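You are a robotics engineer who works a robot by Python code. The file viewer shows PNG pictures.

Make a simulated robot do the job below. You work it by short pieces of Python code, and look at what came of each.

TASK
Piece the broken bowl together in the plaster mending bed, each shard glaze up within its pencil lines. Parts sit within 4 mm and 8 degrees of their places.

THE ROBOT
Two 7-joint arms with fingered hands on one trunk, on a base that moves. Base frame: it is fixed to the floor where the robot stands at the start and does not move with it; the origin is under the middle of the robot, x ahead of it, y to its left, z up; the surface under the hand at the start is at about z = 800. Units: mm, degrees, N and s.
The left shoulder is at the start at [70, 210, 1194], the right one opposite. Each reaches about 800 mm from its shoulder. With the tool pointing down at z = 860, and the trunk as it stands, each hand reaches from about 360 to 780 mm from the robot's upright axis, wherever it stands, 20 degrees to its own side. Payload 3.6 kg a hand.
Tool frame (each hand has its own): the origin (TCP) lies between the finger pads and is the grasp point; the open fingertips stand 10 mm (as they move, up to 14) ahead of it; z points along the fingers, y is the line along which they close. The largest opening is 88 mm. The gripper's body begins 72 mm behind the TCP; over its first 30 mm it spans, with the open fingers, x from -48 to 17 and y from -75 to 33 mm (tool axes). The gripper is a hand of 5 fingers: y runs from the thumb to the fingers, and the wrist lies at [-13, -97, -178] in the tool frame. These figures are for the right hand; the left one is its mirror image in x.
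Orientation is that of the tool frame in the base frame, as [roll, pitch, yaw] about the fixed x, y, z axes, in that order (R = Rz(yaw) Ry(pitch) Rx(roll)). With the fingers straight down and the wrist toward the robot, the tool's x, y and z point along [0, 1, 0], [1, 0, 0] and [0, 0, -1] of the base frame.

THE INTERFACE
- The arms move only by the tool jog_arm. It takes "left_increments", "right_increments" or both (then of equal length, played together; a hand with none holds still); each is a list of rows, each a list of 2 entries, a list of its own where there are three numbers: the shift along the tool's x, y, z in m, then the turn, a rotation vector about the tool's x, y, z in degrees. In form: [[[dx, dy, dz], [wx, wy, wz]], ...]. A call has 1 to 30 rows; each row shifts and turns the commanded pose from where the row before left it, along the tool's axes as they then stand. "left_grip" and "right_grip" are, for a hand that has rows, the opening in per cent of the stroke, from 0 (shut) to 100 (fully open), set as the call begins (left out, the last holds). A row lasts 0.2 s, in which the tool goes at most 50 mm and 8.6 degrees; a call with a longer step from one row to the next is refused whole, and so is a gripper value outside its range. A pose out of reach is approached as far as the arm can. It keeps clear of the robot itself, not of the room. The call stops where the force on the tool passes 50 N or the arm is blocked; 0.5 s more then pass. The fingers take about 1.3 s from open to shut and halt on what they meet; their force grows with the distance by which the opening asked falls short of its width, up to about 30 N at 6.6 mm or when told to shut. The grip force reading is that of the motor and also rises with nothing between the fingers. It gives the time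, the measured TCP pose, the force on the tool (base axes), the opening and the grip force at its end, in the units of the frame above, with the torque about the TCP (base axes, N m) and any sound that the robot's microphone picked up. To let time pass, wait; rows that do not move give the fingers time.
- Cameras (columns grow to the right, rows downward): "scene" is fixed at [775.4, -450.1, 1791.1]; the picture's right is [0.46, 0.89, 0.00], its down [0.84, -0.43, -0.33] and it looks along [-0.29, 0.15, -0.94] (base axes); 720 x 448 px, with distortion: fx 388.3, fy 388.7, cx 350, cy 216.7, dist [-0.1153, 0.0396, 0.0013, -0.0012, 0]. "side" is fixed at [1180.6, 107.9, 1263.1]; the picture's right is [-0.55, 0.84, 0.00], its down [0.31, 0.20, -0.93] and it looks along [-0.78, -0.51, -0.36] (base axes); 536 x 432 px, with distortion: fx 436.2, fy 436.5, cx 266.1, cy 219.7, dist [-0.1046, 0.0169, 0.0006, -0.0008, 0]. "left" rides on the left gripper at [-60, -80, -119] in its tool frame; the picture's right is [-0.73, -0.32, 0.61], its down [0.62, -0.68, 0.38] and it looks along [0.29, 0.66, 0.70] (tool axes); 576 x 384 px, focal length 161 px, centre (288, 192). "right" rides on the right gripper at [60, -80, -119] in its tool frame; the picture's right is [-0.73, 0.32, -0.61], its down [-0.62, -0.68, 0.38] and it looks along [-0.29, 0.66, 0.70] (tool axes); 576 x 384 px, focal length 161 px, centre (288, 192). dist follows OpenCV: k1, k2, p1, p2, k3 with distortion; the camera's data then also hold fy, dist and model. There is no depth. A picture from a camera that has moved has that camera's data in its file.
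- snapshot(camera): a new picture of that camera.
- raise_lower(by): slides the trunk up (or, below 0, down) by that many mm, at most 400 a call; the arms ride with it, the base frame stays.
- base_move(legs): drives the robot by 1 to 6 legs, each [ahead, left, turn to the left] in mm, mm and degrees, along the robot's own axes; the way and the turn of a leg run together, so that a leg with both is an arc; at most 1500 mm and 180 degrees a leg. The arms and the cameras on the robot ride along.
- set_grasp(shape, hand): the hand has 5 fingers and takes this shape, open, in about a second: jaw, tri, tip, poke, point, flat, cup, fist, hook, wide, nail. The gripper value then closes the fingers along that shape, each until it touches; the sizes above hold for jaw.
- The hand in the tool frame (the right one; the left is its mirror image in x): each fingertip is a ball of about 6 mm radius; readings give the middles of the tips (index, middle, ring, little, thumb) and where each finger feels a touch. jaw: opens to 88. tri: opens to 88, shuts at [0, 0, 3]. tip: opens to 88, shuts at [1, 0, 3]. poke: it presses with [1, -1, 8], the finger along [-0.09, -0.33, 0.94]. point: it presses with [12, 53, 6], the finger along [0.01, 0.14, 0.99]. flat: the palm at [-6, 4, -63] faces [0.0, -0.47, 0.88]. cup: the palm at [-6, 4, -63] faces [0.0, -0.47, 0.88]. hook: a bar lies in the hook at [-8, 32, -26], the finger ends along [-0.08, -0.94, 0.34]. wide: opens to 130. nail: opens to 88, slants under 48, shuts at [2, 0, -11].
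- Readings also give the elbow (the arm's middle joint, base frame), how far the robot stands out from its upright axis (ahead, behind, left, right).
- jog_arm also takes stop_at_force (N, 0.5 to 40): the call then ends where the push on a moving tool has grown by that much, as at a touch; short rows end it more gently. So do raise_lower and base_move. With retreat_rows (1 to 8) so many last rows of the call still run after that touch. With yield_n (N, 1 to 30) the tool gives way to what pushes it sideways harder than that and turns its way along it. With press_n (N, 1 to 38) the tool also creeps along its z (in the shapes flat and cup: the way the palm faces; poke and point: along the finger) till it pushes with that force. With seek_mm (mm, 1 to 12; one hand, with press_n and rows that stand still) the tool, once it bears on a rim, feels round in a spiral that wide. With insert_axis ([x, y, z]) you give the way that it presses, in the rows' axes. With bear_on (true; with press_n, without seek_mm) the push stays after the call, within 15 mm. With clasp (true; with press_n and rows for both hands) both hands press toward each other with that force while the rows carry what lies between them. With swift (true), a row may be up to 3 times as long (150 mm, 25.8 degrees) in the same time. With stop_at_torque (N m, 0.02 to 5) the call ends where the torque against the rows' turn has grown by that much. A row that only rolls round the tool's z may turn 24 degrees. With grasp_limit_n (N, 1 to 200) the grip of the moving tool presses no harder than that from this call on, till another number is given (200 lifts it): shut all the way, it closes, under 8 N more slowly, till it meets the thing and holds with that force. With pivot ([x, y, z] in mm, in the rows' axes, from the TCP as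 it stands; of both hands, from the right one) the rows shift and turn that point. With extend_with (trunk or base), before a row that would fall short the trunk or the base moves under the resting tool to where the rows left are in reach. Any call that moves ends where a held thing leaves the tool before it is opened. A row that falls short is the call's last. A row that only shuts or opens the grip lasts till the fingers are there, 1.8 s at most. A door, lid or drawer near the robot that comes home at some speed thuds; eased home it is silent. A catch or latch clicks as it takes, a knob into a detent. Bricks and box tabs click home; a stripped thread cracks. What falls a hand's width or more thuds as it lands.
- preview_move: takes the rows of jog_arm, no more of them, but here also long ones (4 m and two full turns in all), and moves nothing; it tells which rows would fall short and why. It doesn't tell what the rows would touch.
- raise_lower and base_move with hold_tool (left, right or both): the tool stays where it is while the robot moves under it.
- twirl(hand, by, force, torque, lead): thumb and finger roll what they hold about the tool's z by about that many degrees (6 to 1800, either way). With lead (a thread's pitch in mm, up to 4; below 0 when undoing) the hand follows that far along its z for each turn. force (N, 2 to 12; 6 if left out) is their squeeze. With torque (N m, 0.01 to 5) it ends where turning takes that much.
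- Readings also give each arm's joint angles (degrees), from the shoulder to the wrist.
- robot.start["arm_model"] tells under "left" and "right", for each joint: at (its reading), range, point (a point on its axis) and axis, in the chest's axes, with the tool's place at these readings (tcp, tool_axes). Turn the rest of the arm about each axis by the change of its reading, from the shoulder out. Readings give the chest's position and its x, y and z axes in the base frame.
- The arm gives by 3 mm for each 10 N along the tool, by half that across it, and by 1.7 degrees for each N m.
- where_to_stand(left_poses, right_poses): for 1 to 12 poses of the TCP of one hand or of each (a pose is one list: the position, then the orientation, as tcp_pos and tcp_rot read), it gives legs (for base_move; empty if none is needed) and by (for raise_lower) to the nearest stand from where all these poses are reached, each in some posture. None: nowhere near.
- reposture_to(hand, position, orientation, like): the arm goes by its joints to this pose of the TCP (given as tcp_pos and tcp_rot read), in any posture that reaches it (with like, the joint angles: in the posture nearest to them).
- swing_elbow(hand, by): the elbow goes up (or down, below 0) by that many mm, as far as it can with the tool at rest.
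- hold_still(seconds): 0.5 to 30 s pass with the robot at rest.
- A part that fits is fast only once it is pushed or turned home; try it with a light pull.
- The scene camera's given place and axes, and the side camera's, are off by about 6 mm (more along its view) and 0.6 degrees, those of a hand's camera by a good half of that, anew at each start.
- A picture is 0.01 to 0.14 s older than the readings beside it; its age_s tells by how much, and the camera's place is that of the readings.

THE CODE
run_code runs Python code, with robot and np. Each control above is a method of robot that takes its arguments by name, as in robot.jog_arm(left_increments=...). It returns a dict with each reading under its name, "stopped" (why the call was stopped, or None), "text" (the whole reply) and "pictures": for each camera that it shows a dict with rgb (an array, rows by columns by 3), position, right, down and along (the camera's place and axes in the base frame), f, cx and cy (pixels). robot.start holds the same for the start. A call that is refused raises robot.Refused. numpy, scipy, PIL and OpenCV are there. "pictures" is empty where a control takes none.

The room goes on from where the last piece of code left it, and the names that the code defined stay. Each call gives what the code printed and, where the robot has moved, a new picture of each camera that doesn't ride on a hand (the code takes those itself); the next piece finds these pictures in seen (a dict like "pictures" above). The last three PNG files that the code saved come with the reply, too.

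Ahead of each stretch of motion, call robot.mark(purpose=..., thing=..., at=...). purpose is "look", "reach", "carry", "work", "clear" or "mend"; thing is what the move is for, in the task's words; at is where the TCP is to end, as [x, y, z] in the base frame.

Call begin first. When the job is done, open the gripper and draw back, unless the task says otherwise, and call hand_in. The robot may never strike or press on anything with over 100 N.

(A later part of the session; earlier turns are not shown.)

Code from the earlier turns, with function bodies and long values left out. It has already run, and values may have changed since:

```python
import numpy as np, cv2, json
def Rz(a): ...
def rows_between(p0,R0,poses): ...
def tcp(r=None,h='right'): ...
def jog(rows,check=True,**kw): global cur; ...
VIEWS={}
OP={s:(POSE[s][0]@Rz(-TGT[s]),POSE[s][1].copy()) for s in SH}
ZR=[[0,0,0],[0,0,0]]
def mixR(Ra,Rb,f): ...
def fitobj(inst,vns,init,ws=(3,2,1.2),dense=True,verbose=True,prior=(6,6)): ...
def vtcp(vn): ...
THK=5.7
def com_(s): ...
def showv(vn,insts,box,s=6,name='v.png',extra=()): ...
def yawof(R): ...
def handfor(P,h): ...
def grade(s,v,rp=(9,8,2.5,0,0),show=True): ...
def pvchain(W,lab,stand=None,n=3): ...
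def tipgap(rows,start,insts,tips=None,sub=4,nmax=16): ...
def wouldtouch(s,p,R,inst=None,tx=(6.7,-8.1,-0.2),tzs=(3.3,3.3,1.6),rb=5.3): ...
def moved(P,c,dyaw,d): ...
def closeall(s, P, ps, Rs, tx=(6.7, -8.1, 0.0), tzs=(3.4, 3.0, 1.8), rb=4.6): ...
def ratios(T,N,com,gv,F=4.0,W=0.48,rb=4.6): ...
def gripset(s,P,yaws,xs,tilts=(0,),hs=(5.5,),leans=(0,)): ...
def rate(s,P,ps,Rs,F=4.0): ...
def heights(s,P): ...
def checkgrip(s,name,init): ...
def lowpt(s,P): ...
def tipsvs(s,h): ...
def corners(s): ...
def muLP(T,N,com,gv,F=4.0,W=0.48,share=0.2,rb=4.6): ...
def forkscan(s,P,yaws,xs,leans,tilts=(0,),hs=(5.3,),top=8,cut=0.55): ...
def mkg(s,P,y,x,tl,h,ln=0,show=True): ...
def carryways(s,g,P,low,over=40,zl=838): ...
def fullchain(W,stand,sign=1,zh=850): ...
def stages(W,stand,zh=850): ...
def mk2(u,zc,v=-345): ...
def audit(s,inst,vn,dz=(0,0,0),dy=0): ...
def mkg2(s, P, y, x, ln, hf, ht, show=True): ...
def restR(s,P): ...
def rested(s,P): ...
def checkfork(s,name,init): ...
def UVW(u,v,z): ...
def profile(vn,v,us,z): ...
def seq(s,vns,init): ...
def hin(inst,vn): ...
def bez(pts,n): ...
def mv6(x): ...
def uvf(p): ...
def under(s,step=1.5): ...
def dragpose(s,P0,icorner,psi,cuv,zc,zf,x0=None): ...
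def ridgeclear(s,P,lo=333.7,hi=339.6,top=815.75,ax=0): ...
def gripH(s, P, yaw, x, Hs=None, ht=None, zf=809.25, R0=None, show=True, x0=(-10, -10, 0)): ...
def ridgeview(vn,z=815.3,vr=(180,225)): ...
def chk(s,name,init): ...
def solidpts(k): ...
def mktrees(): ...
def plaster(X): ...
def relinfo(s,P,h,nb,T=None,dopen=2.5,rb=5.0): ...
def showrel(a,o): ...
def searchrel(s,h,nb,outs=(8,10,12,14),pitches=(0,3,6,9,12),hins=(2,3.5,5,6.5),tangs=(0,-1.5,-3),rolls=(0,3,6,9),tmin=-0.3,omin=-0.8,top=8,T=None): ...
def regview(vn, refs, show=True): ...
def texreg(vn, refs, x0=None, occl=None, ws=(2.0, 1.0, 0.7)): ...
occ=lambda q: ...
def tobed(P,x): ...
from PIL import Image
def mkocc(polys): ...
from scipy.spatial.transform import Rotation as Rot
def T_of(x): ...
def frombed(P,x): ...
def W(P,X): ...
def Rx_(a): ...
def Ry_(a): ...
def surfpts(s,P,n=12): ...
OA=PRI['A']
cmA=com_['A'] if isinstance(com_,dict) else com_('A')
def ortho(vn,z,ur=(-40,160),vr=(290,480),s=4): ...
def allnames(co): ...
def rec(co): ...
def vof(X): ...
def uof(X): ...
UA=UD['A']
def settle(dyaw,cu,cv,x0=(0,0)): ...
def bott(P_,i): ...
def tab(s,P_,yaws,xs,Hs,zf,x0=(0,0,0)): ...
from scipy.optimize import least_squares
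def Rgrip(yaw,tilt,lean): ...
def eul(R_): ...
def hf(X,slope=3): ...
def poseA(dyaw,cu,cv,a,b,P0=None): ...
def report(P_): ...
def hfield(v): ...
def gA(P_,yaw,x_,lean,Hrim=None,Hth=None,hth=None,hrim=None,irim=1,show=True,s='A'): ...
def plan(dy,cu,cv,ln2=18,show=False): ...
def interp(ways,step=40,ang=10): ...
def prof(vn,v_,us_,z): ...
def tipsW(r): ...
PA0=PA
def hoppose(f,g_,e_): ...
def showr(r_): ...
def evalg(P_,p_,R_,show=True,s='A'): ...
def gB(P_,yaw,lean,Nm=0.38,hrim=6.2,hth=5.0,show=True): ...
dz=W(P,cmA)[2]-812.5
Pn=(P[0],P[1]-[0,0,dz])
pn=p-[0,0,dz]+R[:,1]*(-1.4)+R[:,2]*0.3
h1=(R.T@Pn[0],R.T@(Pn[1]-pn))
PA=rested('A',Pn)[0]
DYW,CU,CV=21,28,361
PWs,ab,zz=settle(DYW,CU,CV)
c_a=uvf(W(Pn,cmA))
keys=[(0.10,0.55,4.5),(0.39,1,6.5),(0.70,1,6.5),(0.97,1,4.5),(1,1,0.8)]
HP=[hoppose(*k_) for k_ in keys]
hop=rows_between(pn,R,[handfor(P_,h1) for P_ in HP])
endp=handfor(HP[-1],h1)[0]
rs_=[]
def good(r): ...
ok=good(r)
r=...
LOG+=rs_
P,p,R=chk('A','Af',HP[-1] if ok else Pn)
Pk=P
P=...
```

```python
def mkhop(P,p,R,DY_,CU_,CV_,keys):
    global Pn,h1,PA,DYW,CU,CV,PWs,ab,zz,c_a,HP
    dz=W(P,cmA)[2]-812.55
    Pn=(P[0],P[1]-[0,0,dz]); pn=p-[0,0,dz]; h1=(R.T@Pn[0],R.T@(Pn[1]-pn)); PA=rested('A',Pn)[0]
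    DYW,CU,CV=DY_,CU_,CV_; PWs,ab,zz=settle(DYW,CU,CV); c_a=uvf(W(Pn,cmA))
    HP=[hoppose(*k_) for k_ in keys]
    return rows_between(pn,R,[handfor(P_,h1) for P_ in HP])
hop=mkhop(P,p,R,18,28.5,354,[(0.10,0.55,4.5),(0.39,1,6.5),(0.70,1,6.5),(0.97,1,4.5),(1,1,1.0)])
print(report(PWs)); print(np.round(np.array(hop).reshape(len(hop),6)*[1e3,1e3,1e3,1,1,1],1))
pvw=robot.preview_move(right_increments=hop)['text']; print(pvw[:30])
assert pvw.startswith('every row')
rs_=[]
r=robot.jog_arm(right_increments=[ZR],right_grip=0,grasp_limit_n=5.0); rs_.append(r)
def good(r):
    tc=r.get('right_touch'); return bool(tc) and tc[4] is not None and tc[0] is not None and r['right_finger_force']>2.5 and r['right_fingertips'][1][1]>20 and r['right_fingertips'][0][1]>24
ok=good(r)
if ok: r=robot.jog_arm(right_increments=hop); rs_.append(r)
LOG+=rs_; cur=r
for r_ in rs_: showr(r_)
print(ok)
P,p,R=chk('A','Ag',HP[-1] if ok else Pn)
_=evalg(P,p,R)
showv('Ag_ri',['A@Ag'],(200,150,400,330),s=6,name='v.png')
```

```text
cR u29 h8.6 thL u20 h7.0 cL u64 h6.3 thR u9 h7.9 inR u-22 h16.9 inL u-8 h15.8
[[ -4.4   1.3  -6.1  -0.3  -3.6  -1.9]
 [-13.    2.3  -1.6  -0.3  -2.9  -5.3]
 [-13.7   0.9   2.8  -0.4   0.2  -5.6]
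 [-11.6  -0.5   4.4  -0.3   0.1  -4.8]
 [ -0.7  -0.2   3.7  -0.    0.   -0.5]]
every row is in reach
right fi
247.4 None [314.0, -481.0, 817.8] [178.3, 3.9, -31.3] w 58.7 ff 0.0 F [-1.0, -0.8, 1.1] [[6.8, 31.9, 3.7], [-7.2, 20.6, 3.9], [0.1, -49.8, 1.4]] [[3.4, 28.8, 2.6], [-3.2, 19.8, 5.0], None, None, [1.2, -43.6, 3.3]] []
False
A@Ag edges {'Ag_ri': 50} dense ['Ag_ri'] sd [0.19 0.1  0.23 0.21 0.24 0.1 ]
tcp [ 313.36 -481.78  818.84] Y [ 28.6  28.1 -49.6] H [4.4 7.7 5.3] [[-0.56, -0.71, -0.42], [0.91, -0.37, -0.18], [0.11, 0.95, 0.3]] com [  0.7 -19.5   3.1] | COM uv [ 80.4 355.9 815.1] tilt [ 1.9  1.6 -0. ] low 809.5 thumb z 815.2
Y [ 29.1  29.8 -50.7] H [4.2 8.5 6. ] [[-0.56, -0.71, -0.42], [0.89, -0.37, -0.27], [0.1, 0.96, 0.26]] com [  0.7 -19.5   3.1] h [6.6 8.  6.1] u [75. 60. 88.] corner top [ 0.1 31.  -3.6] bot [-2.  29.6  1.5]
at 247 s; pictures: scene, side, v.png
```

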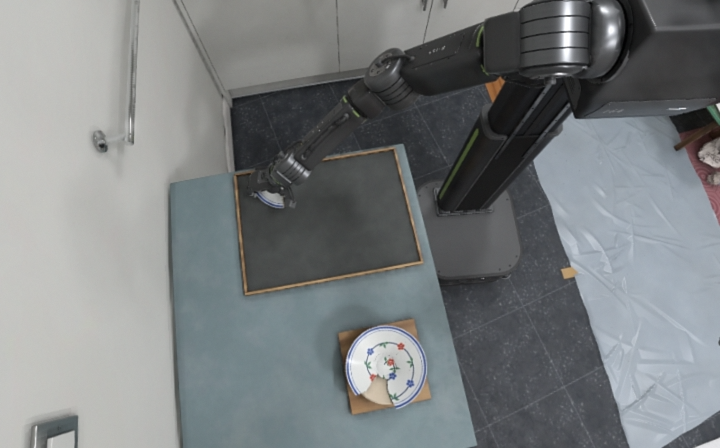

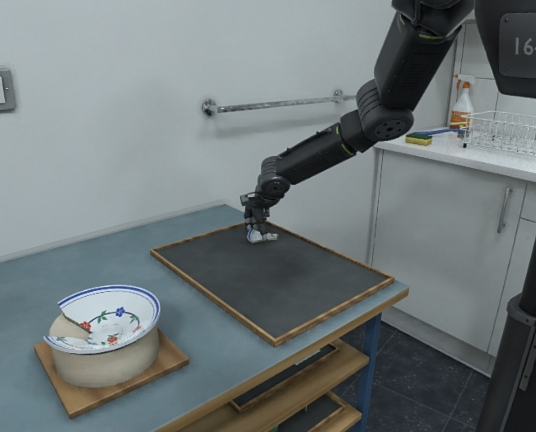

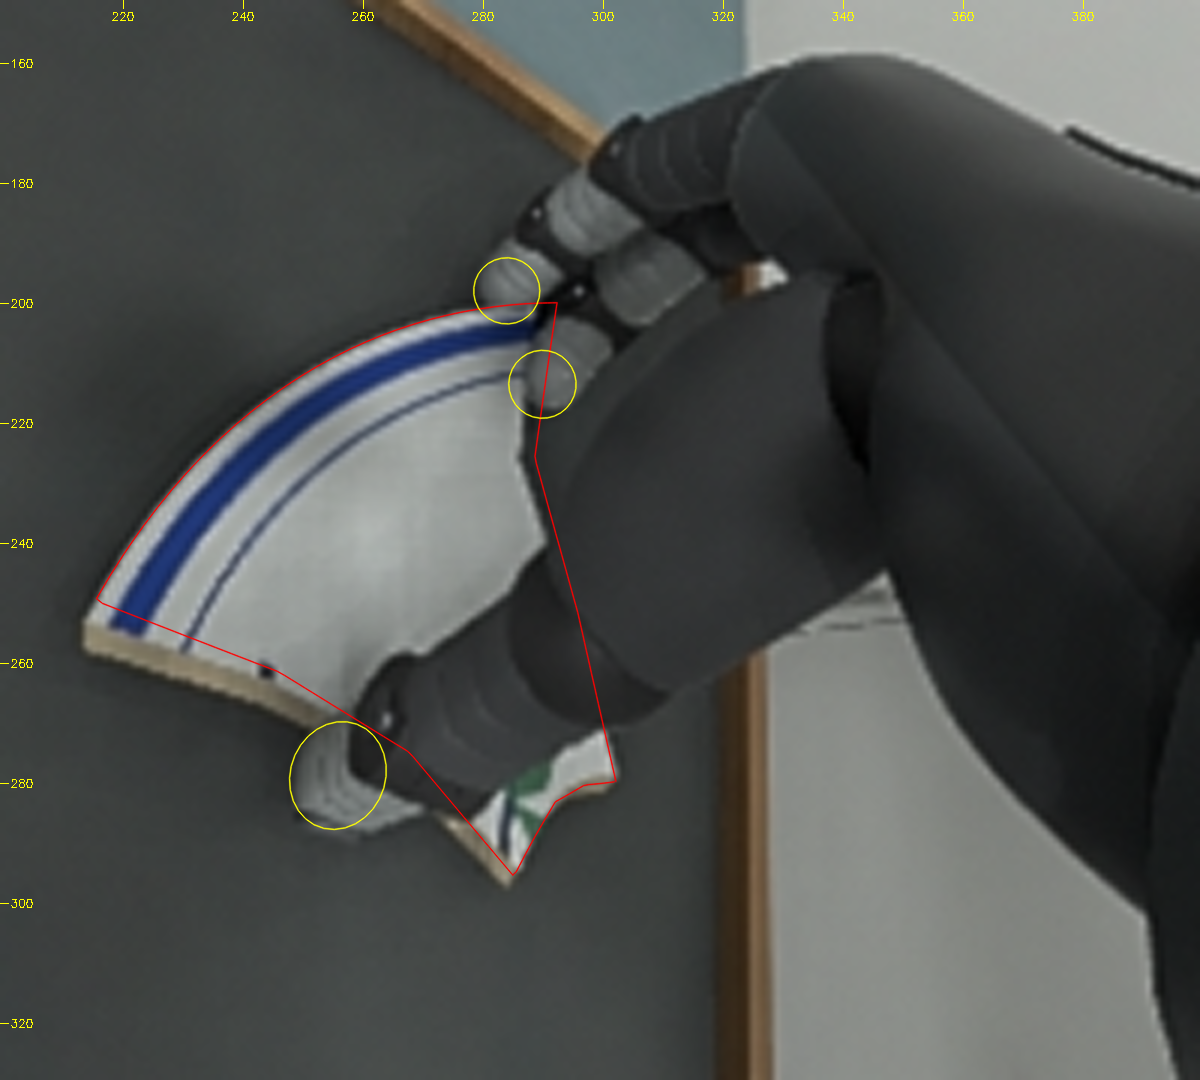

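```python
Pk=P
for dyw,dx in ((2,1.5),(3.5,2.0)):
    c_=W(Pk,cmA); P0=(Rz(dyw)@Pk[0],c_+R[:,0]*dx+R[:,2]*1.2-Rz(dyw)@Pk[0]@cmA)
    fitobj('A@Ag',['Ag_ri'],P0,ws=(2,1.2,1.0)); P=OP['A@Ag']
    print(np.round(uvf(W(P,cmA)),1),np.round(np.degrees(Rot.from_matrix(P[0]@PA[0].T).as_rotvec()),1),end=' '); _=evalg(P,p,R)
print('shard yaw vs first',np.degrees(Rot.from_matrix(P[0]@PA0[0].T).as_rotvec()))
def gC(P_,yaw,lean,cbx=-3.0,hrim=6.0,hth=5.2,dz=0,show=True):
    c_=W(P_,cmA)
    def mk(y):
        R_=Rgrip(yaw,y[0],lean); return c_+R_@np.array([y[2],10.0,y[1]]),R_
    def res(y):
        p_,R_=mk(y); g=evalg(P_,p_,R_,show=False); cb=R_.T@(W(P_,OA[272]-[0,0,THK])-p_)
        return np.array([g['h'][0]-dz-hrim,g['h'][2]-dz-hth,cb[0]-cbx])
    R_=Rgrip(yaw,1,lean); cb=R_.T@(W(P_,OA[272]-[0,0,THK])-c_)
    o=least_squares(res,(1.5,-3,cb[0]-cbx),jac=lambda y:np.array([(res(y+e_*0.2)-res(y-e_*0.2))/0.4 for e_ in np.eye(3)]).T,max_nfev=30)
    p_,R_=mk(o.x); g=evalg(P_,p_,R_,show=False)
    p_=p_+R_[:,1]*((g['T'][0,1]+1.5+g['T'][2,1]+1.3)/2+0.8)
    if show: print('yaw',round(yaw,1),'lean',lean,'tilt %.1f cost %.2f'%(o.x[0],o.cost),end=' ')
    return evalg(P_,p_,R_,show=show)
dz=W(P,cmA)[2]-812.55; print(dz, yawof(R))
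for yw in (-121,-119,-117): g=gC(P,yw,-4,dz=dz)
```

```text
A@Ag edges {'Ag_ri': 53} dense ['Ag_ri'] sd [0.17 0.09 0.23 0.2  0.25 0.09]
[ 81.  355.1 815.2] [-1.8 -1.8  1. ] Y [ 29.   26.4 -51.6] H [4.4 8.2 6.1] [[-0.57, -0.71, -0.42], [0.9, -0.38, -0.2], [0.11, 0.97, 0.24]] com [  1.1 -20.3   3. ] h [6.6 7.9 6.1] u [75. 61. 88.] corner top [ 1.2 30.2 -3.6] bot [-0.9 28.8  1.5]
A@Ag edges {'Ag_ri': 51} dense ['Ag_ri'] sd [0.18 0.09 0.23 0.2  0.25 0.09]
[ 81.  355.1 815.2] [-1.8 -1.8  1. ] Y [ 29.   26.5 -51.6] H [4.4 8.2 6.2] [[-0.57, -0.7, -0.42], [0.9, -0.38, -0.2], [0.1, 0.97, 0.23]] com [  1.1 -20.3   3. ] h [6.6 7.9 6.1] u [75. 61. 88.] corner top [ 1.2 30.2 -3.6] bot [-0.9 28.8  1.5]
shard yaw vs first [-1.65 -1.91  9.72]
2.648672698620885 -121.20164554364311
yaw -121 lean -4 tilt 1.9 cost 0.00 Y [ 37.8  41.  -42.2] H [1.8 6.4 4.3] [[-0.57, -0.7, -0.43], [0.84, -0.54, 0.06], [0.11, 0.95, 0.3]] com [ -0.8 -11.2   5. ] h [ 8.6 10.1  7.8] u [77. 62. 90.] corner top [-0.9 39.3 -1.4] bot [-3.  37.9  3.7]
yaw -119 lean -4 tilt 1.9 cost 0.00 Y [ 37.8  40.6 -42.2] H [1.8 6.3 3.9] [[-0.54, -0.72, -0.43], [0.84, -0.54, 0.05], [0.08, 0.95, 0.31]] com [  0.9 -11.5   4.9] h [ 8.6 10.1  7.8] u [77. 62. 87.] corner top [-0.9 39.  -1.4] bot [-3.  37.6  3.7]
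yaw -117 lean -4 tilt 1.9 cost 0.00 Y [ 37.8  40.3 -42.2] H [1.8 6.3 3.4] [[-0.52, -0.74, -0.43], [0.84, -0.54, 0.05], [0.02, 0.95, 0.3]] com [  2.6 -11.6   4.7] h [ 8.6 10.1  7.8] u [77. 62. 84.] corner top [-1.  38.8 -1.4] bot [-3.  37.3  3.7]
at 247 s; pictures: none, as the robot has not moved
```

```python
rows=[[[0,-0.0015,-0.0003],[0,0,0]],[[0,-0.002,0],[0,0,0]],[[0,-0.002,0],[0,0,0]],[[0.001,-0.0015,0],[0,0,-0.5]],[[0.002,-0.001,0],[0,0,-0.7]],[[0.001,-0.0003,0],[0,0,-0.5]]]
robot.mark(purpose='mend',thing='grip on the last shard (A)',at=[float(v) for v in tcp()[0]+R@np.array([4,-8.3,-0.3])])
r=jog(rows,right_grip=95)
Pk=(P[0],P[1]-[0,0,1.4]+R[:,0]*1.0)
P,p,R=chk('A','Ah',Pk)
_=evalg(P,p,R)
dz=W(P,cmA)[2]-812.55; print('dz',dz)
g=gC(P,yawof(R),-4,dz=dz); print('shift',np.round(R.T@(g['p']-p),2),np.round(np.degrees(Rot.from_matrix(R.T@g['R']).as_rotvec()),1))
showv('Ah_ri',['A@Ah'],(200,170,340,310),s=8,name='v.png')
```

```text
t 249.0 stop None pos [322.7, -476.4, 818.4] rot [178.1, 3.6, -29.5] F [0.3, 0.1, 0.1] T [-0.01, 0.03, 0.0] w 80.1 ff 0.1
   tips [[6.5, 47.6, 2.9], [-7.3, 48.1, 2.8], [0.1, -48.4, 2.3]] q [-33.4, 32.6, 38.7, 55.1, 9.8, -35.3, 66.9] chest [565.5, 192.3, 1380.8]
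    right joints allow a turn about the tool's z of [60.0, -30.0]
A@Ah edges {'Ah_ri': 49} dense ['Ah_ri'] sd [0.29 0.18 0.36 0.26 0.31 0.09]
tcp [ 321.67 -477.1   817.77] Y [ 40.   44.3 -37.8] H [3.2 7.1 6. ] [[-0.58, -0.69, -0.43], [0.85, -0.51, -0.11], [0.12, 0.96, 0.25]] com [-2.1 -7.2  3.4] | COM uv [ 81.  360.2 814.2] tilt [ 1.3  2.  -0. ] low 808.8 thumb z 814.4
Y [ 40.5  45.5 -38.9] H [3.  7.4 6.5] [[-0.58, -0.69, -0.43], [0.76, -0.63, -0.18], [0.1, 0.98, 0.16]] com [-2.1 -7.2  3.4] h [6.  7.5 5.3] u [80. 64. 90.] corner top [-1.3 43.3 -2.7] bot [-3.5 42.   2.4]
dz 1.6790540671403278
yaw -119.5 lean -4 tilt 1.9 cost 0.00 Y [ 37.9  41.  -42.3] H [1.4 6.2 4.7] [[-0.58, -0.69, -0.43], [0.84, -0.53, 0.11], [0.12, 0.94, 0.31]] com [ -1.6 -11.1   5. ] h [7.7 9.2 6.9] u [80. 64. 90.] corner top [-0.9 39.4 -1.1] bot [-3. 38.  4.]
shift [-0.44  3.94 -1.59] [-0.  -0.4  0. ]
at 249 s; pictures: scene, side, v.png
```

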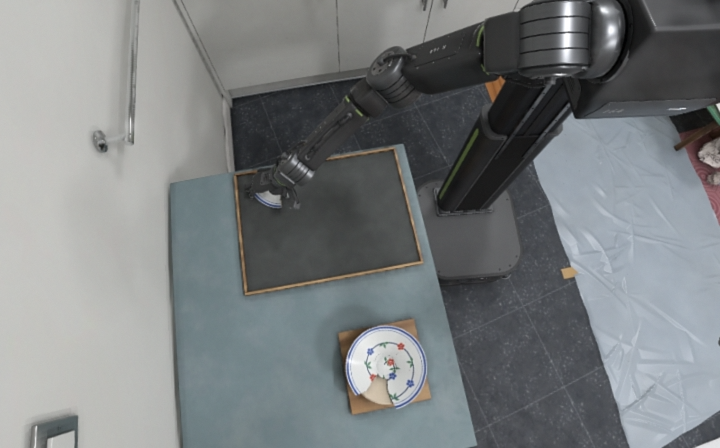

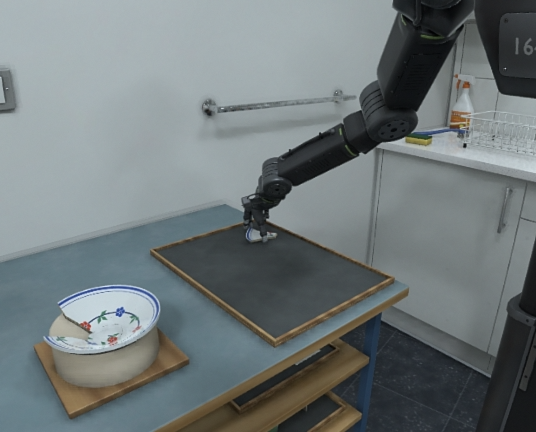

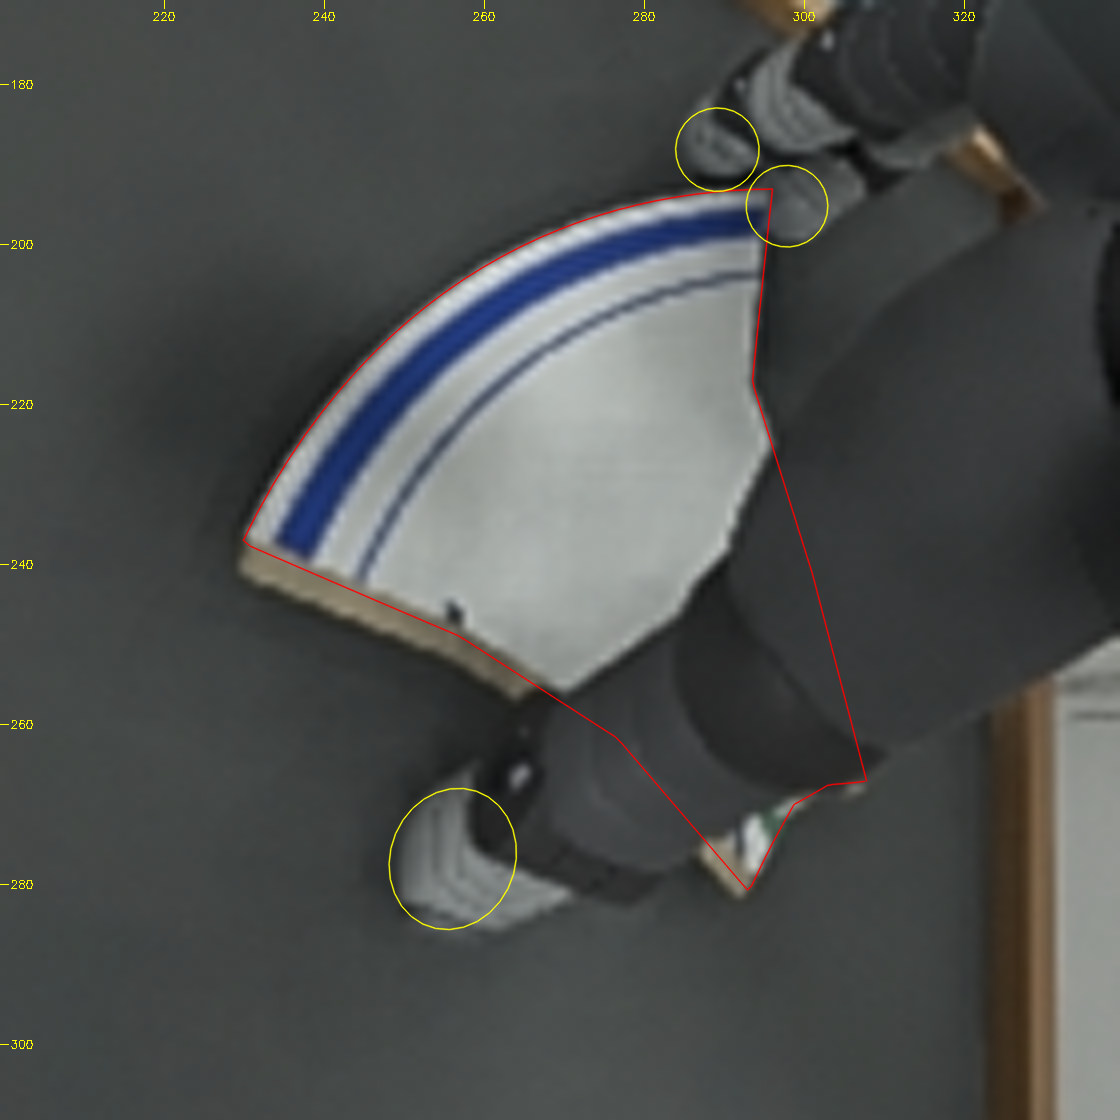

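```python
PAe=OP['A@Ae']; PAb=OP['A@Ab']
def restfit(inst,vn,Pinit,Rref,it=3):
    P_=Pinit
    for k in range(it):
        rv=Rot.from_matrix(P_[0]@Rref.T).as_rotvec(); R_=Rz(np.degrees(rv[2]))@Rref
        c_=W(P_,cmA); fitobj(inst,[vn],(R_,c_-R_@cmA),ws=(2,1.2,1.0),prior=(6,0.12),verbose=False); P_=OP[inst]
    return P_
Rref=mixR(PAe[0],Rz(np.degrees(Rot.from_matrix(PAe[0]@PAb[0].T).as_rotvec()[2]))@PAb[0],0.5)
for off_ in (0,1.2):
    Pk=(P[0],P[1]+np.array([0,0,-off_]))
    P2=restfit('A@Ah2','Ah_ri',Pk,Rref); print(np.round(uvf(W(P2,cmA)),1),np.round(np.degrees(Rot.from_matrix(P2[0]@Rref.T).as_rotvec()),1),end=' '); _=evalg(P2,p,R)
showv('Ah_ri',['A@Ah2'],(200,170,340,310),s=8,name='v.png')
ims=[np.array(Image.fromarray(VIEWS[k]['rgb']).crop((240,190,360,300)).resize((480,440),Image.LANCZOS)) for k in ('Ab_ri','Ac_ri','Ae_ri','Af_ri','Ag_ri','Ah_ri')]
Image.fromarray(np.vstack([np.hstack(ims[:3]),np.hstack(ims[3:])])).save('a.png')
```

```text
[ 80.2 361.2 813.6] [ 0.1 -1.1  6. ] Y [ 41.4  47.5 -37.6] H [2.  6.3 5.8] [[-0.59, -0.68, -0.44], [0.6, -0.79, -0.06], [0.11, 0.95, 0.29]] com [-2.7 -6.1  4.2] h [6.1 7.5 5.3] u [80. 64. 90.] corner top [-2.1 44.4 -2. ] bot [-4.3 43.1  3. ]
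[ 80.1 361.2 813.5] [ 0.2 -1.   6. ] Y [ 41.6  47.6 -37.5] H [1.9 6.2 5.7] [[-0.58, -0.68, -0.45], [0.6, -0.8, -0.05], [0.12, 0.94, 0.31]] com [-2.7 -6.   4.3] h [6.1 7.5 5.3] u [80. 64. 90.] corner top [-2.1 44.5 -1.9] bot [-4.3 43.1  3.1]
at 249 s; pictures: v.png, a.png
```

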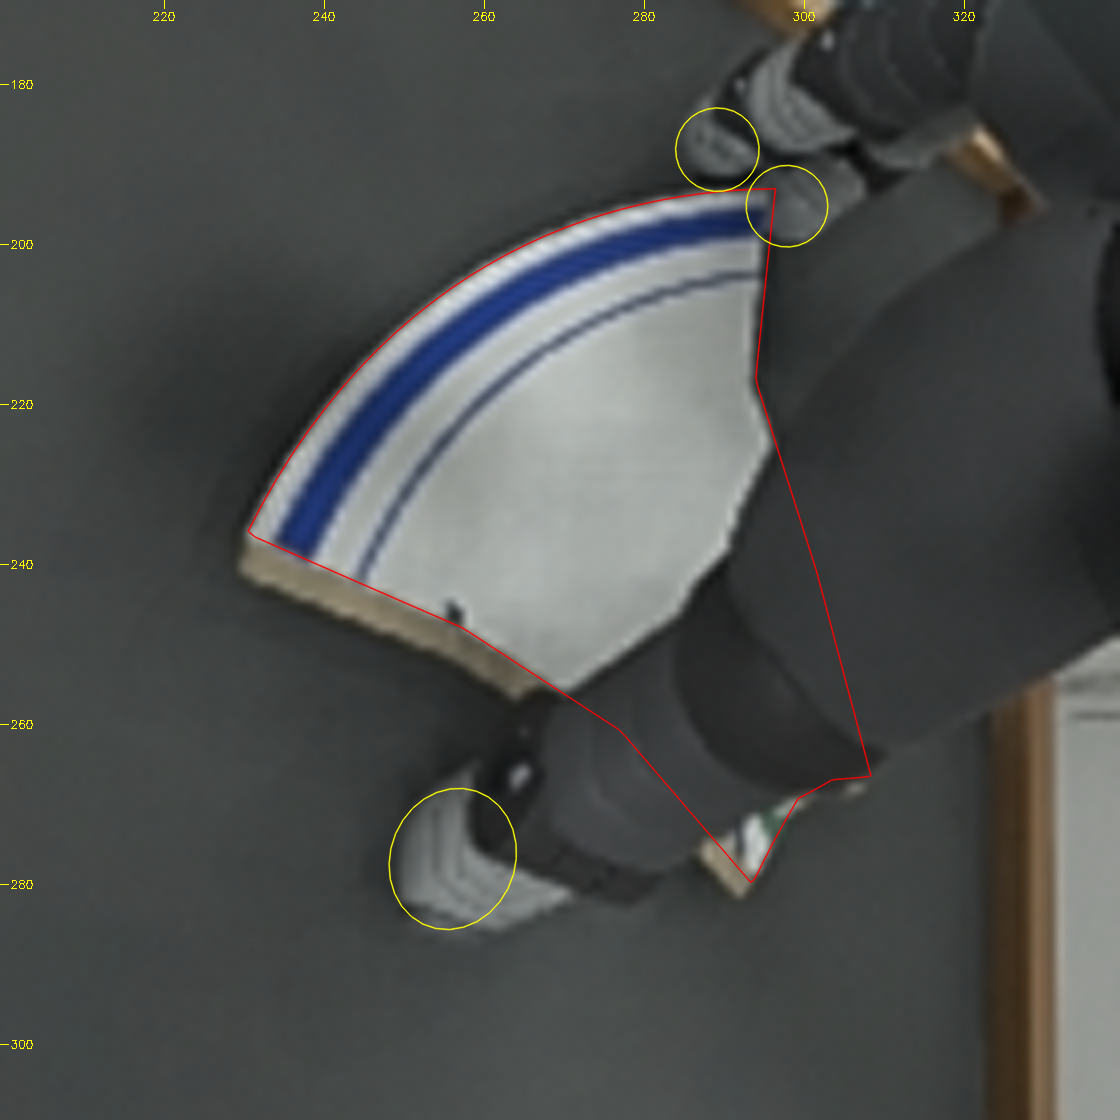

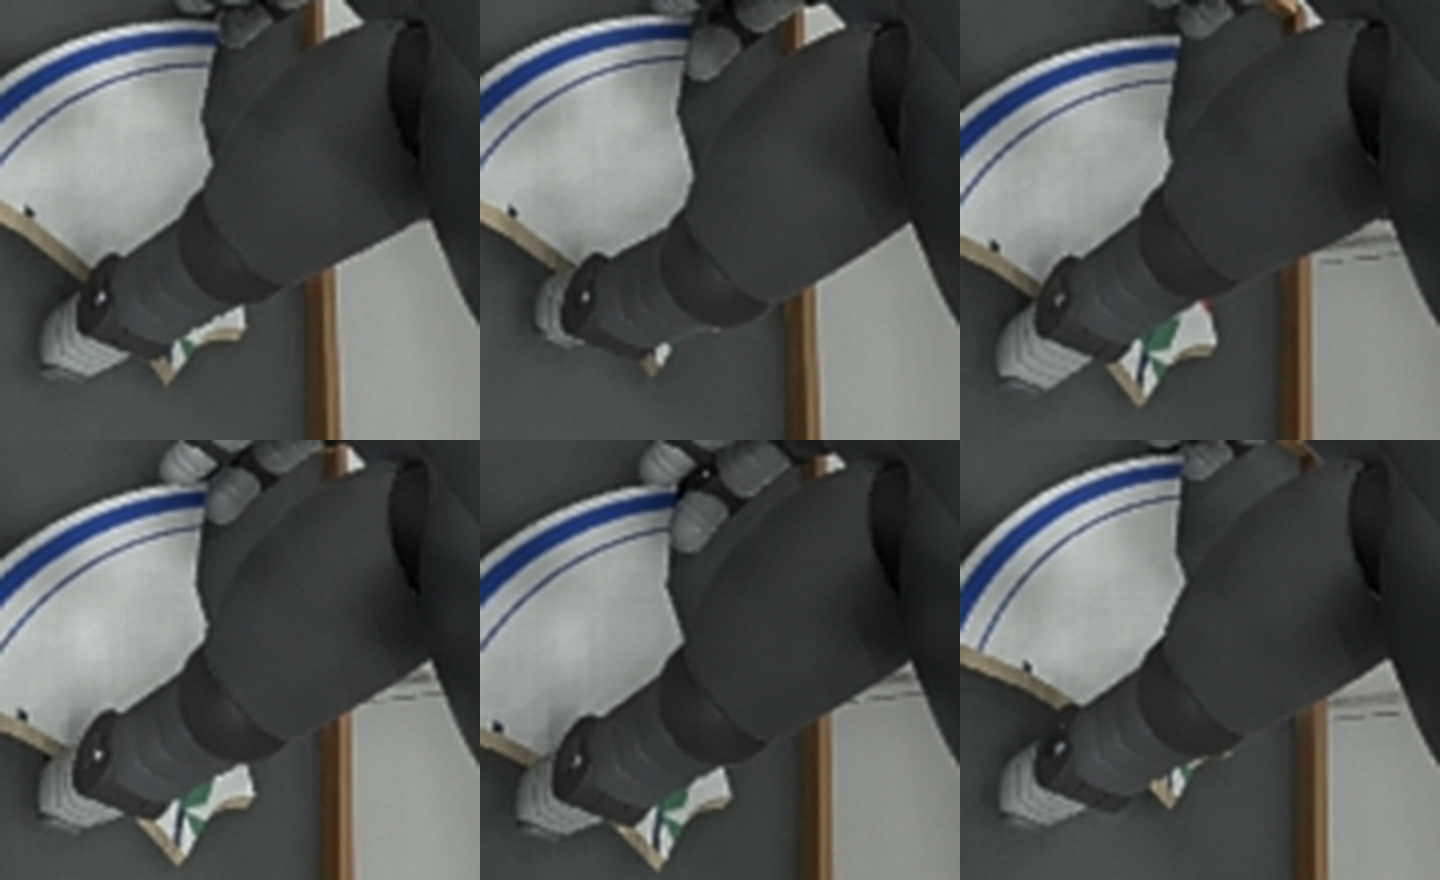

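```python
r=jog([[[-0.0003,0.0026,-0.0004],[0,0,0]],[[-0.0003,0.002,-0.0002],[0,0,0]]])
P,p,R=chk('A','Ai',P)
_=evalg(P,p,R)
P2=restfit('A@Ai2','Ai_ri',P,Rref); print(np.round(uvf(W(P2,cmA)),1),np.round(np.degrees(Rot.from_matrix(P2[0]@Rref.T).as_rotvec()),1),end=' '); _=evalg(P2,p,R)
dz=W(P,cmA)[2]-812.55; print('dz',dz)
g=gC(P,yawof(R),-4,dz=dz); print('shift',np.round(R.T@(g['p']-p),2),np.round(np.degrees(Rot.from_matrix(R.T@g['R']).as_rotvec()),1))
showv('Ai_ri',['A@Ai'],(200,170,340,310),s=8,name='v.png')
```

```text
t 249.7 stop None pos [318.1, -480.6, 819.5] rot [178.3, 3.6, -29.4] F [0.4, -0.2, -0.5] T [-0.01, 0.03, 0.01] w 80.1 ff 0.0
   tips [[6.5, 47.6, 2.9], [-7.3, 48.1, 2.8], [0.1, -48.4, 2.3]] q [-33.0, 33.4, 38.5, 53.7, 10.8, -34.6, 66.0] chest [565.5, 192.2, 1380.8]
    right joints allow a turn about the tool's z of [60.0, -30.0]
A@Ai edges {'Ai_ri': 58} dense ['Ai_ri'] sd [0.2  0.12 0.28 0.23 0.27 0.09]
tcp [ 318.47 -480.94  819.73] Y [ 35.9  41.1 -41.1] H [3.  7.  4.2] [[-0.56, -0.71, -0.43], [0.75, -0.64, -0.14], [0.11, 0.95, 0.29]] com [ -2.1 -11.    4.3] | COM uv [ 79.8 361.1 815.3] tilt [ 1.8  0.7 -0. ] low 810.1 thumb z 816.3
Y [ 36.4  42.1 -42.2] H [2.8 7.3 4.9] [[-0.58, -0.69, -0.43], [0.67, -0.71, -0.21], [0.11, 0.95, 0.29]] com [ -2.1 -11.    4.3] h [7.9 9.3 7.2] u [79. 63. 89.] corner top [-1.7 39.5 -2.8] bot [-3.9 38.2  2.2]
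[ 79.5 361.4 814.6] [-0.2 -0.1  6.2] Y [ 37.4  42.6 -41.7] H [1.8 6.5 4.2] [[-0.56, -0.7, -0.44], [0.68, -0.73, -0.05], [0.11, 0.95, 0.3]] com [ -2.3 -10.6   5. ] h [7.9 9.3 7.2] u [79. 63. 89.] corner top [-1.6 39.8 -1.9] bot [-3.9 38.5  3.1]
dz 2.7062144325340114
yaw -119.3 lean -4 tilt 1.9 cost 0.00 Y [ 37.6  41.1 -42. ] H [2.2 7.1 3.9] [[-0.56, -0.71, -0.43], [0.84, -0.54, -0.06], [0.12, 0.95, 0.29]] com [ -1.1 -11.1   5. ] h [ 8.7 10.2  7.9] u [78. 62. 88.] corner top [-0.8 39.4 -2. ] bot [-3.  38.1  3.1]
shift [-0.92  0.09 -0.75] [-0.1 -0.4  0. ]
at 250 s; pictures: scene, side, v.png
```

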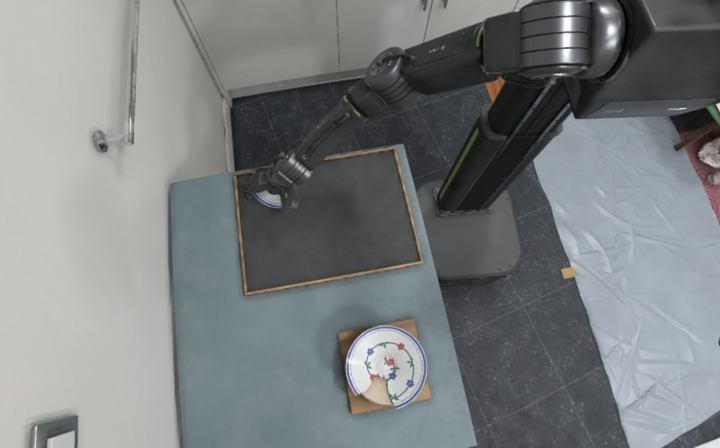

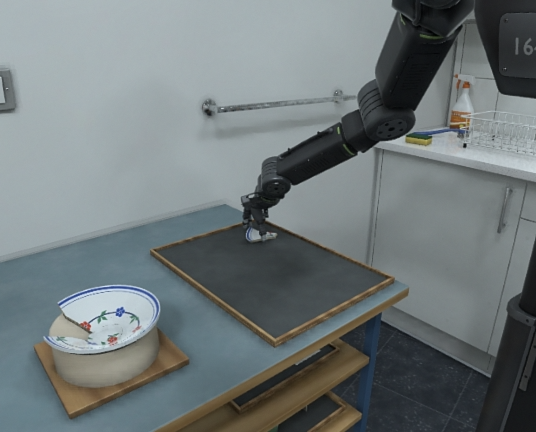

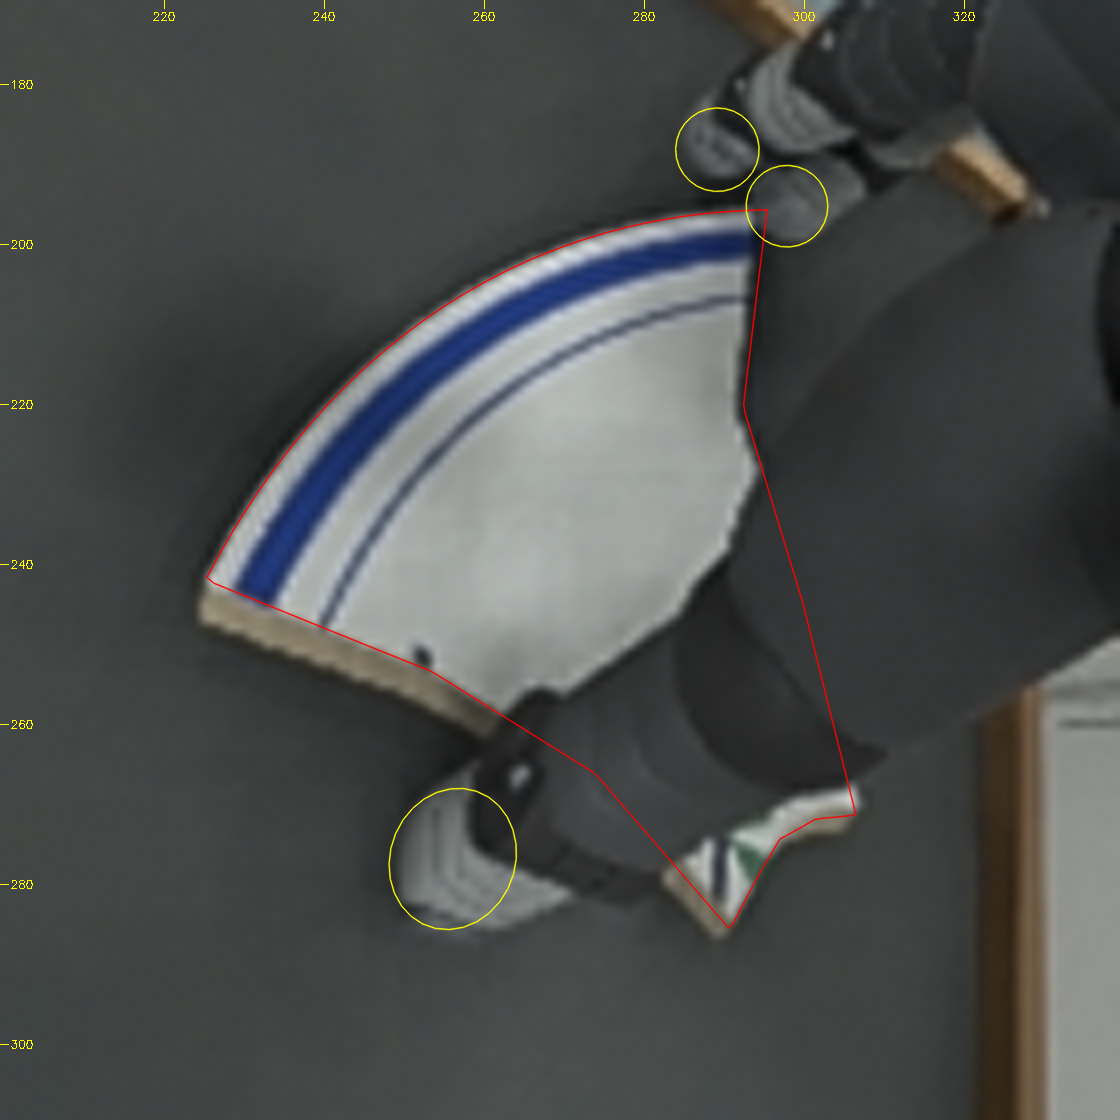

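```python
P=(mixR(P[0],P2[0],0.5),W(P,cmA)*0.5+W(P2,cmA)*0.5-mixR(P[0],P2[0],0.5)@cmA)
hop=mkhop(P,p-R[:,0]*0.5,R,16,28.5,356,[(0.10,0.55,4.5),(0.39,1,6.5),(0.70,1,6.5),(0.97,1,4.5),(1,1,1.0)])
print(report(PWs)); print(np.round(np.array(hop).reshape(len(hop),6)*[1e3,1e3,1e3,1,1,1],1))
pvw=robot.preview_move(right_increments=hop)['text']; assert pvw.startswith('every row')
robot.mark(purpose='carry',thing='last shard (A): prop its narrow end on the tray frame for a firm grip',at=[float(v) for v in handfor(HP[-1],h1)[0]])
rs_=[]
r=robot.jog_arm(right_increments=[[[-0.0005,0,0],[0,0,0]],ZR,ZR,ZR],right_grip=67,grasp_limit_n=5.0); rs_.append(r)
def good(r):
    tc=r.get('right_touch'); return bool(tc) and tc[4] is not None and tc[0] is not None and r['right_finger_force']>2.5 and r['right_fingertips'][1][1]>25 and r['right_fingertips'][0][1]>30
if not good(r):
    r=robot.jog_arm(right_increments=[ZR]); rs_.append(r)
ok=good(r)
if ok: r=robot.jog_arm(right_increments=hop); rs_.append(r)
LOG+=rs_; cur=r
for r_ in rs_: showr(r_)
print(ok)
P,p,R=chk('A','Aj',HP[-1] if ok else P)
_=evalg(P,p,R)
showv('Aj_ri',['A@Aj'],(200,150,400,330),s=6,name='v.png')
```

```text
cR u30 h8.6 thL u19 h7.0 cL u63 h6.3 thR u9 h7.9 inR u-22 h16.9 inL u-9 h15.8
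[[ -4.8   0.9  -5.9  -0.3  -3.6  -1.7]
 [-14.1   1.2  -1.5  -0.3  -2.9  -4.7]
 [-14.8  -0.2   2.8  -0.3   0.2  -4.9]
 [-12.5  -1.4   4.4  -0.3   0.1  -4.3]
 [ -0.8  -0.3   3.7  -0.    0.   -0.5]]
251.4 None [318.2, -480.7, 820.0] [178.3, 3.6, -29.4] w 67.0 ff 5.0 F [-0.2, 0.2, 0.9] [[8.2, 38.2, 4.4], [-7.9, 36.5, 3.6], [0.0, -38.5, 2.6]] [[5.1, 34.7, 2.5], [-4.1, 34.2, 5.3], None, None, [0.5, -34.9, 5.4]] []
252.6 stopped in row 4 (right hand): the held thing left the tool; the commanded pose is now the measured one [304.2, -474.7, 828.9] [178.5, 10.0, -23.4] w 62.4 ff 0.0 F [0.3, -0.2, 0.5] [[6.3, 34.8, 4.3], [-7.9, 36.5, 3.6], [-0.9, -36.1, 3.5]] None []
True
A@Aj edges {'Aj_ri': 0} dense ['Aj_ri'] sd [4.05 2.29 4.83 7.1  4.02 6.75]
tcp [ 304.82 -475.67  828.23] Y [-190. -190.  190.] H [  76.3   86.6 -179.7] [[-0.26, 0.87, 0.41], [-0.19, 0.89, 0.42], [-0.48, -0.77, 0.43]] com [-81.3  -8.7  68. ] | COM uv [-25.5 354.  775.3] tilt [-46.7 -20.6   0. ] low 747.0 thumb z 831.4
Y [-190. -190.  190.] H [  75.7   86.9 -179.9] [[-0.27, 0.87, 0.41], [-0.18, 0.89, 0.42], [-0.48, -0.77, 0.42]] com [-81.3  -8.7  68. ] h [ 9.1 12.1 28.4] u [93. 78. 44.] corner top [-97.3  35.4  87.9] bot [-101.4   31.5   88.1]
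at 253 s; pictures: scene, side, v.png
```

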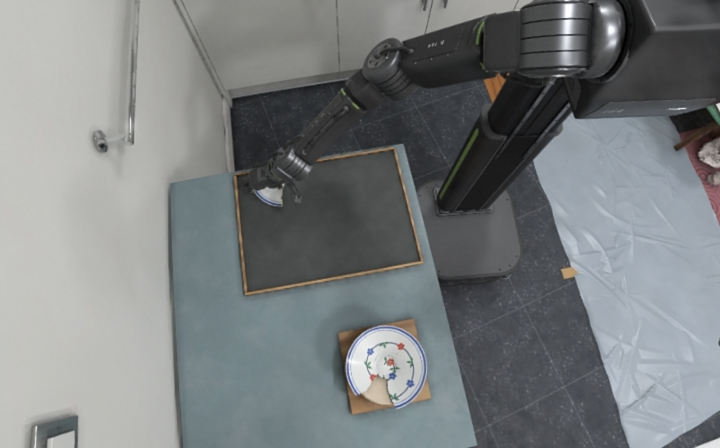

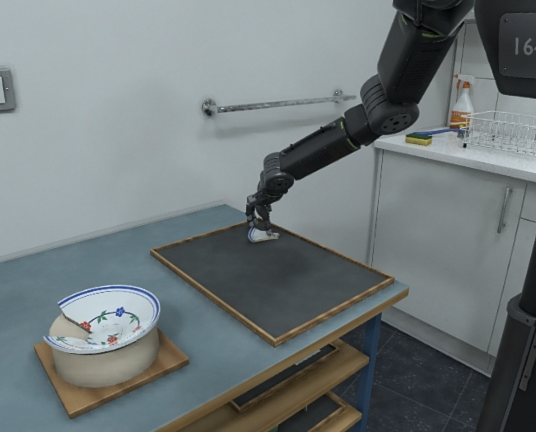

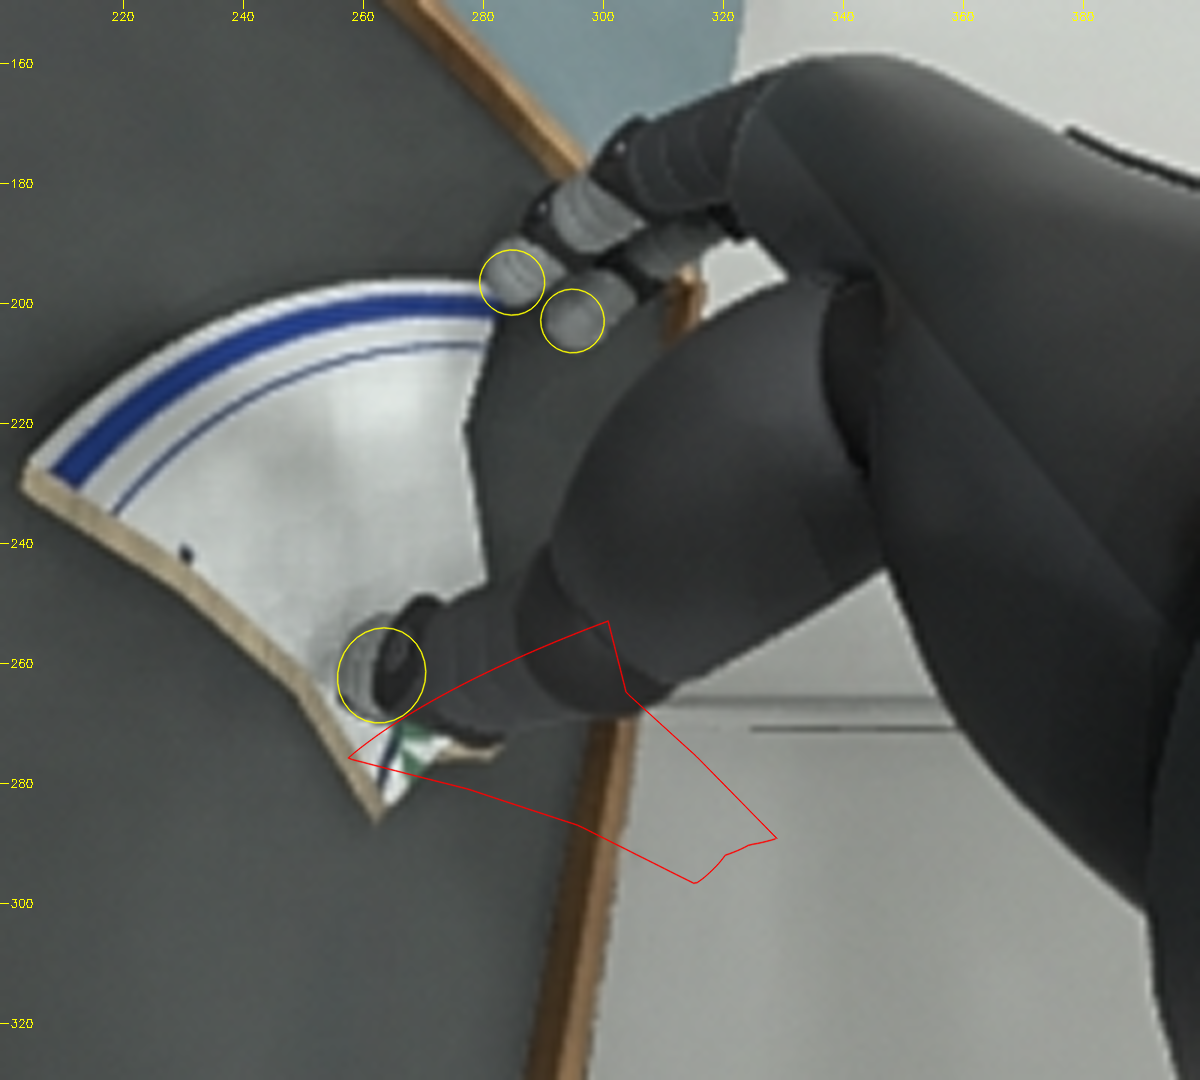

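```python
for vn in [k for k in VIEWS if k.endswith('_ri') and k[0] in 'DA']:
    s_=VIEWS[vn].get('state')
    inst=vn[0]+'@'+vn[:-3]
    if s_ is None or inst not in OP or s_['time']<140 or (226<s_['time']<239): continue
    P_=OP[inst]; p_,R_=vtcp(vn); pr_,Rr_=tcp(s_)
    T=np.array(s_['right_fingertips'])[[0,1,4]]; T2=T.copy(); T2[:,2]=[3.7,3.4,np.interp(-T[2,1],[38,42,46,50],[3.0,2.7,2.1,1.4])]
    B=T2@R_.T+p_; Br=T2@Rr_.T+pr_
    cm_=com_[vn[0]] if isinstance(com_,dict) else com_(vn[0]); c_=W(P_,cm_); low=lowpt(vn[0],P_)[2]
    tc=s_.get('right_touch'); s=''
    if tc:
        for k in (0,1,4):
            if tc[k] is not None: s+=' %d:%s'%(k,np.round(Rr_@(np.array(tc[k])-np.array(s_['right_fingertips'][k])),1))
    print(vn,s_['time'],'comz %.1f low %.1f'%(c_[2],low),'tips-com',np.round(B[:,2]-c_[2],1),'read z',np.round(Br[:,2],1),'Fz',s_['right_contact_force'][2],'ff',s_['right_finger_force'],s)
```

```text
Dm_ri 165.6 comz 812.4 low 807.7 tips-com [0.9 1.3 0.7] read z [812.8 813.2 812.5] Fz 2.1 ff 0.2  1:[-2.1 -0.4 -7.5] 4:[-1.   0.7 -4.7]
Dn_ri 166.7 comz 813.8 low 809.5 tips-com [0.9 1.1 1.7] read z [813.1 813.3 813.8] Fz 0.8 ff 0.0  1:[ 0.2  1.8 -4.6]
Do_ri 168.1 comz 813.8 low 809.5 tips-com [0.9 1.1 1.4] read z [813.2 813.4 813.6] Fz 0.1 ff 3.4  1:[ 2.6  2.2 -2.5] 4:[-3.3 -5.  -1.3]
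Dp_ri 169.2 comz 819.9 low 809.7 tips-com [2.4 2.5 2.7] read z [821.8 822.  822.2] Fz -0.3 ff 3.9  1:[ 3.9  2.8 -0.4] 4:[-2.9 -4.4 -0.9]
Dt_ri 184.6 comz 812.7 low 808.2 tips-com [2.7 6.7 4.8] read z [814.9 819.  817. ] Fz -0.1 ff 0.0 
Du_ri 186.6 comz 812.8 low 808.3 tips-com [2.3 6.8 3.5] read z [814.6 819.1 815.7] Fz 0.5 ff 4.1  0:[-3.4 -1.7  2.7] 1:[-4.1  4.4 -0.6] 4:[ 4.6  2.3 -2.8]
Dv_ri 187.9 comz 814.6 low 810.4 tips-com [10.1 14.5 11.3] read z [823.3 827.6 824.4] Fz -0.2 ff 4.2 
Dz_ri 195.0 comz 812.7 low 808.2 tips-com [2.3 6.  0.3] read z [815.1 818.8 813.2] Fz 1.3 ff 0.1  4:[-4.4  0.5 -5.4]
DG_ri 206.7 comz 813.5 low 809.0 tips-com [2.9 6.2 0.5] read z [815.5 818.8 812.9] Fz 0.4 ff 0.0  4:[-0.3 -0.9 -5.7]
DL_ri 214.6 comz 814.3 low 807.9 tips-com [ 9.6 13.9 -1.2] read z [823.7 827.9 812.8] Fz 1.1 ff 0.0  4:[-2.5  0.1 -5.7]
DM_ri 216.1 comz 815.8 low 809.5 tips-com [ 8.9 12.8 -0.4] read z [823.  826.9 813.7] Fz 3.1 ff 3.7  0:[-3.1 -2.8  2. ] 1:[-2.8  3.7 -1.9] 4:[ 0.1  1.1 -5.1]
DN_ri 218.0 comz 821.2 low 807.6 tips-com [20.5 23.6 -7.1] read z [842.4 845.5 814.6] Fz 4.3 ff 3.7  0:[-3.7 -1.5  0.7] 1:[-2.   3.  -2.3] 4:[ 2.7  0.6 -4.8]
DO_ri 219.0 comz 822.3 low 810.2 tips-com [18.4 21.1 -5.1] read z [840.1 842.7 816.3] Fz 1.9 ff 3.3  0:[-6.6 -1.   3.2] 1:[-1.1  3.6 -2.7] 4:[ 2.6 -2.  -3.9]
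DP_ri 220.0 comz 821.7 low 809.4 tips-com [18.6 22.7 -5.3] read z [839.3 843.3 815.1] Fz 0.8 ff 0.0  4:[ 4.7 -0.2 -3.7]
DQ_ri 222.2 comz 820.7 low 816.4 tips-com [-3.4 -0.1  7.4] read z [816.  819.3 826.7] Fz -0.2 ff 0.1 
DR_ri 223.7 comz 820.8 low 816.4 tips-com [ 3.   6.  -4.2] read z [822.3 825.3 815.2] Fz 0.2 ff 0.0 
DS_ri 225.0 comz 820.9 low 816.6 tips-com [ 2.4  5.7 -4.6] read z [821.9 825.1 814.9] Fz 0.4 ff 3.7  0:[-4.7 -3.7  2.8] 1:[-1.8  3.2 -1. ] 4:[ 5.4 -0.1  2.1]
Aa_ri 239.7 comz 814.4 low 810.7 tips-com [26.3 28.  26.2] read z [839.1 840.8 838.9] Fz -0.1 ff 0.0 
Ab_ri 241.0 comz 812.6 low 808.3 tips-com [2.1 3.9 1.4] read z [816.  817.8 815.5] Fz 0.1 ff 0.0 
Ac_ri 242.2 comz 813.9 low 808.8 tips-com [ 0.8  2.2 -0.7] read z [816.  817.3 814.6] Fz -0.2 ff 0.1 
Ad_ri 243.1 comz 814.3 low 808.9 tips-com [ 0.7  1.4 -0.8] read z [816.2 817.  814.8] Fz 0.5 ff 0.0  1:[ 3.7 -1.5 -1.3] 4:[-2.4 -5.3 -3.4]
Ae_ri 245.1 comz 814.5 low 809.9 tips-com [2.5 3.8 2.2] read z [816.8 818.1 816.5] Fz -0.6 ff 0.0 
Af_ri 246.5 comz 813.8 low 809.1 tips-com [1.7 2.9 1.6] read z [814.5 815.7 814.4] Fz 0.9 ff 0.0  0:[-0.2  5.4  1.6] 1:[ 5.1 -1.1 -3.5] 4:[-3.  -4.7 -2.2]
Ag_ri 247.4 comz 815.2 low 809.6 tips-com [0.4 1.3 0.7] read z [814.6 815.5 814.9] Fz 1.1 ff 0.0  0:[-1.2  4.4  1.2] 1:[ 3.7 -1.4 -1.4] 4:[-2.4 -5.9 -1.8]
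Ah_ri 249.0 comz 814.2 low 808.8 tips-com [1.  2.2 0.3] read z [815.9 817.1 815.1] Fz 0.1 ff 0.1 
Ai_ri 249.7 comz 815.3 low 810.1 tips-com [1.9 3.1 1.3] read z [816.8 818.  816.4] Fz -0.5 ff 0.0 
Aj_ri 252.6 comz 775.3 low 747.0 tips-com [49.2 52.  49.2] read z [825.1 827.9 825.2] Fz 0.5 ff 0.0
at 253 s; pictures: none, as the robot has not moved
```

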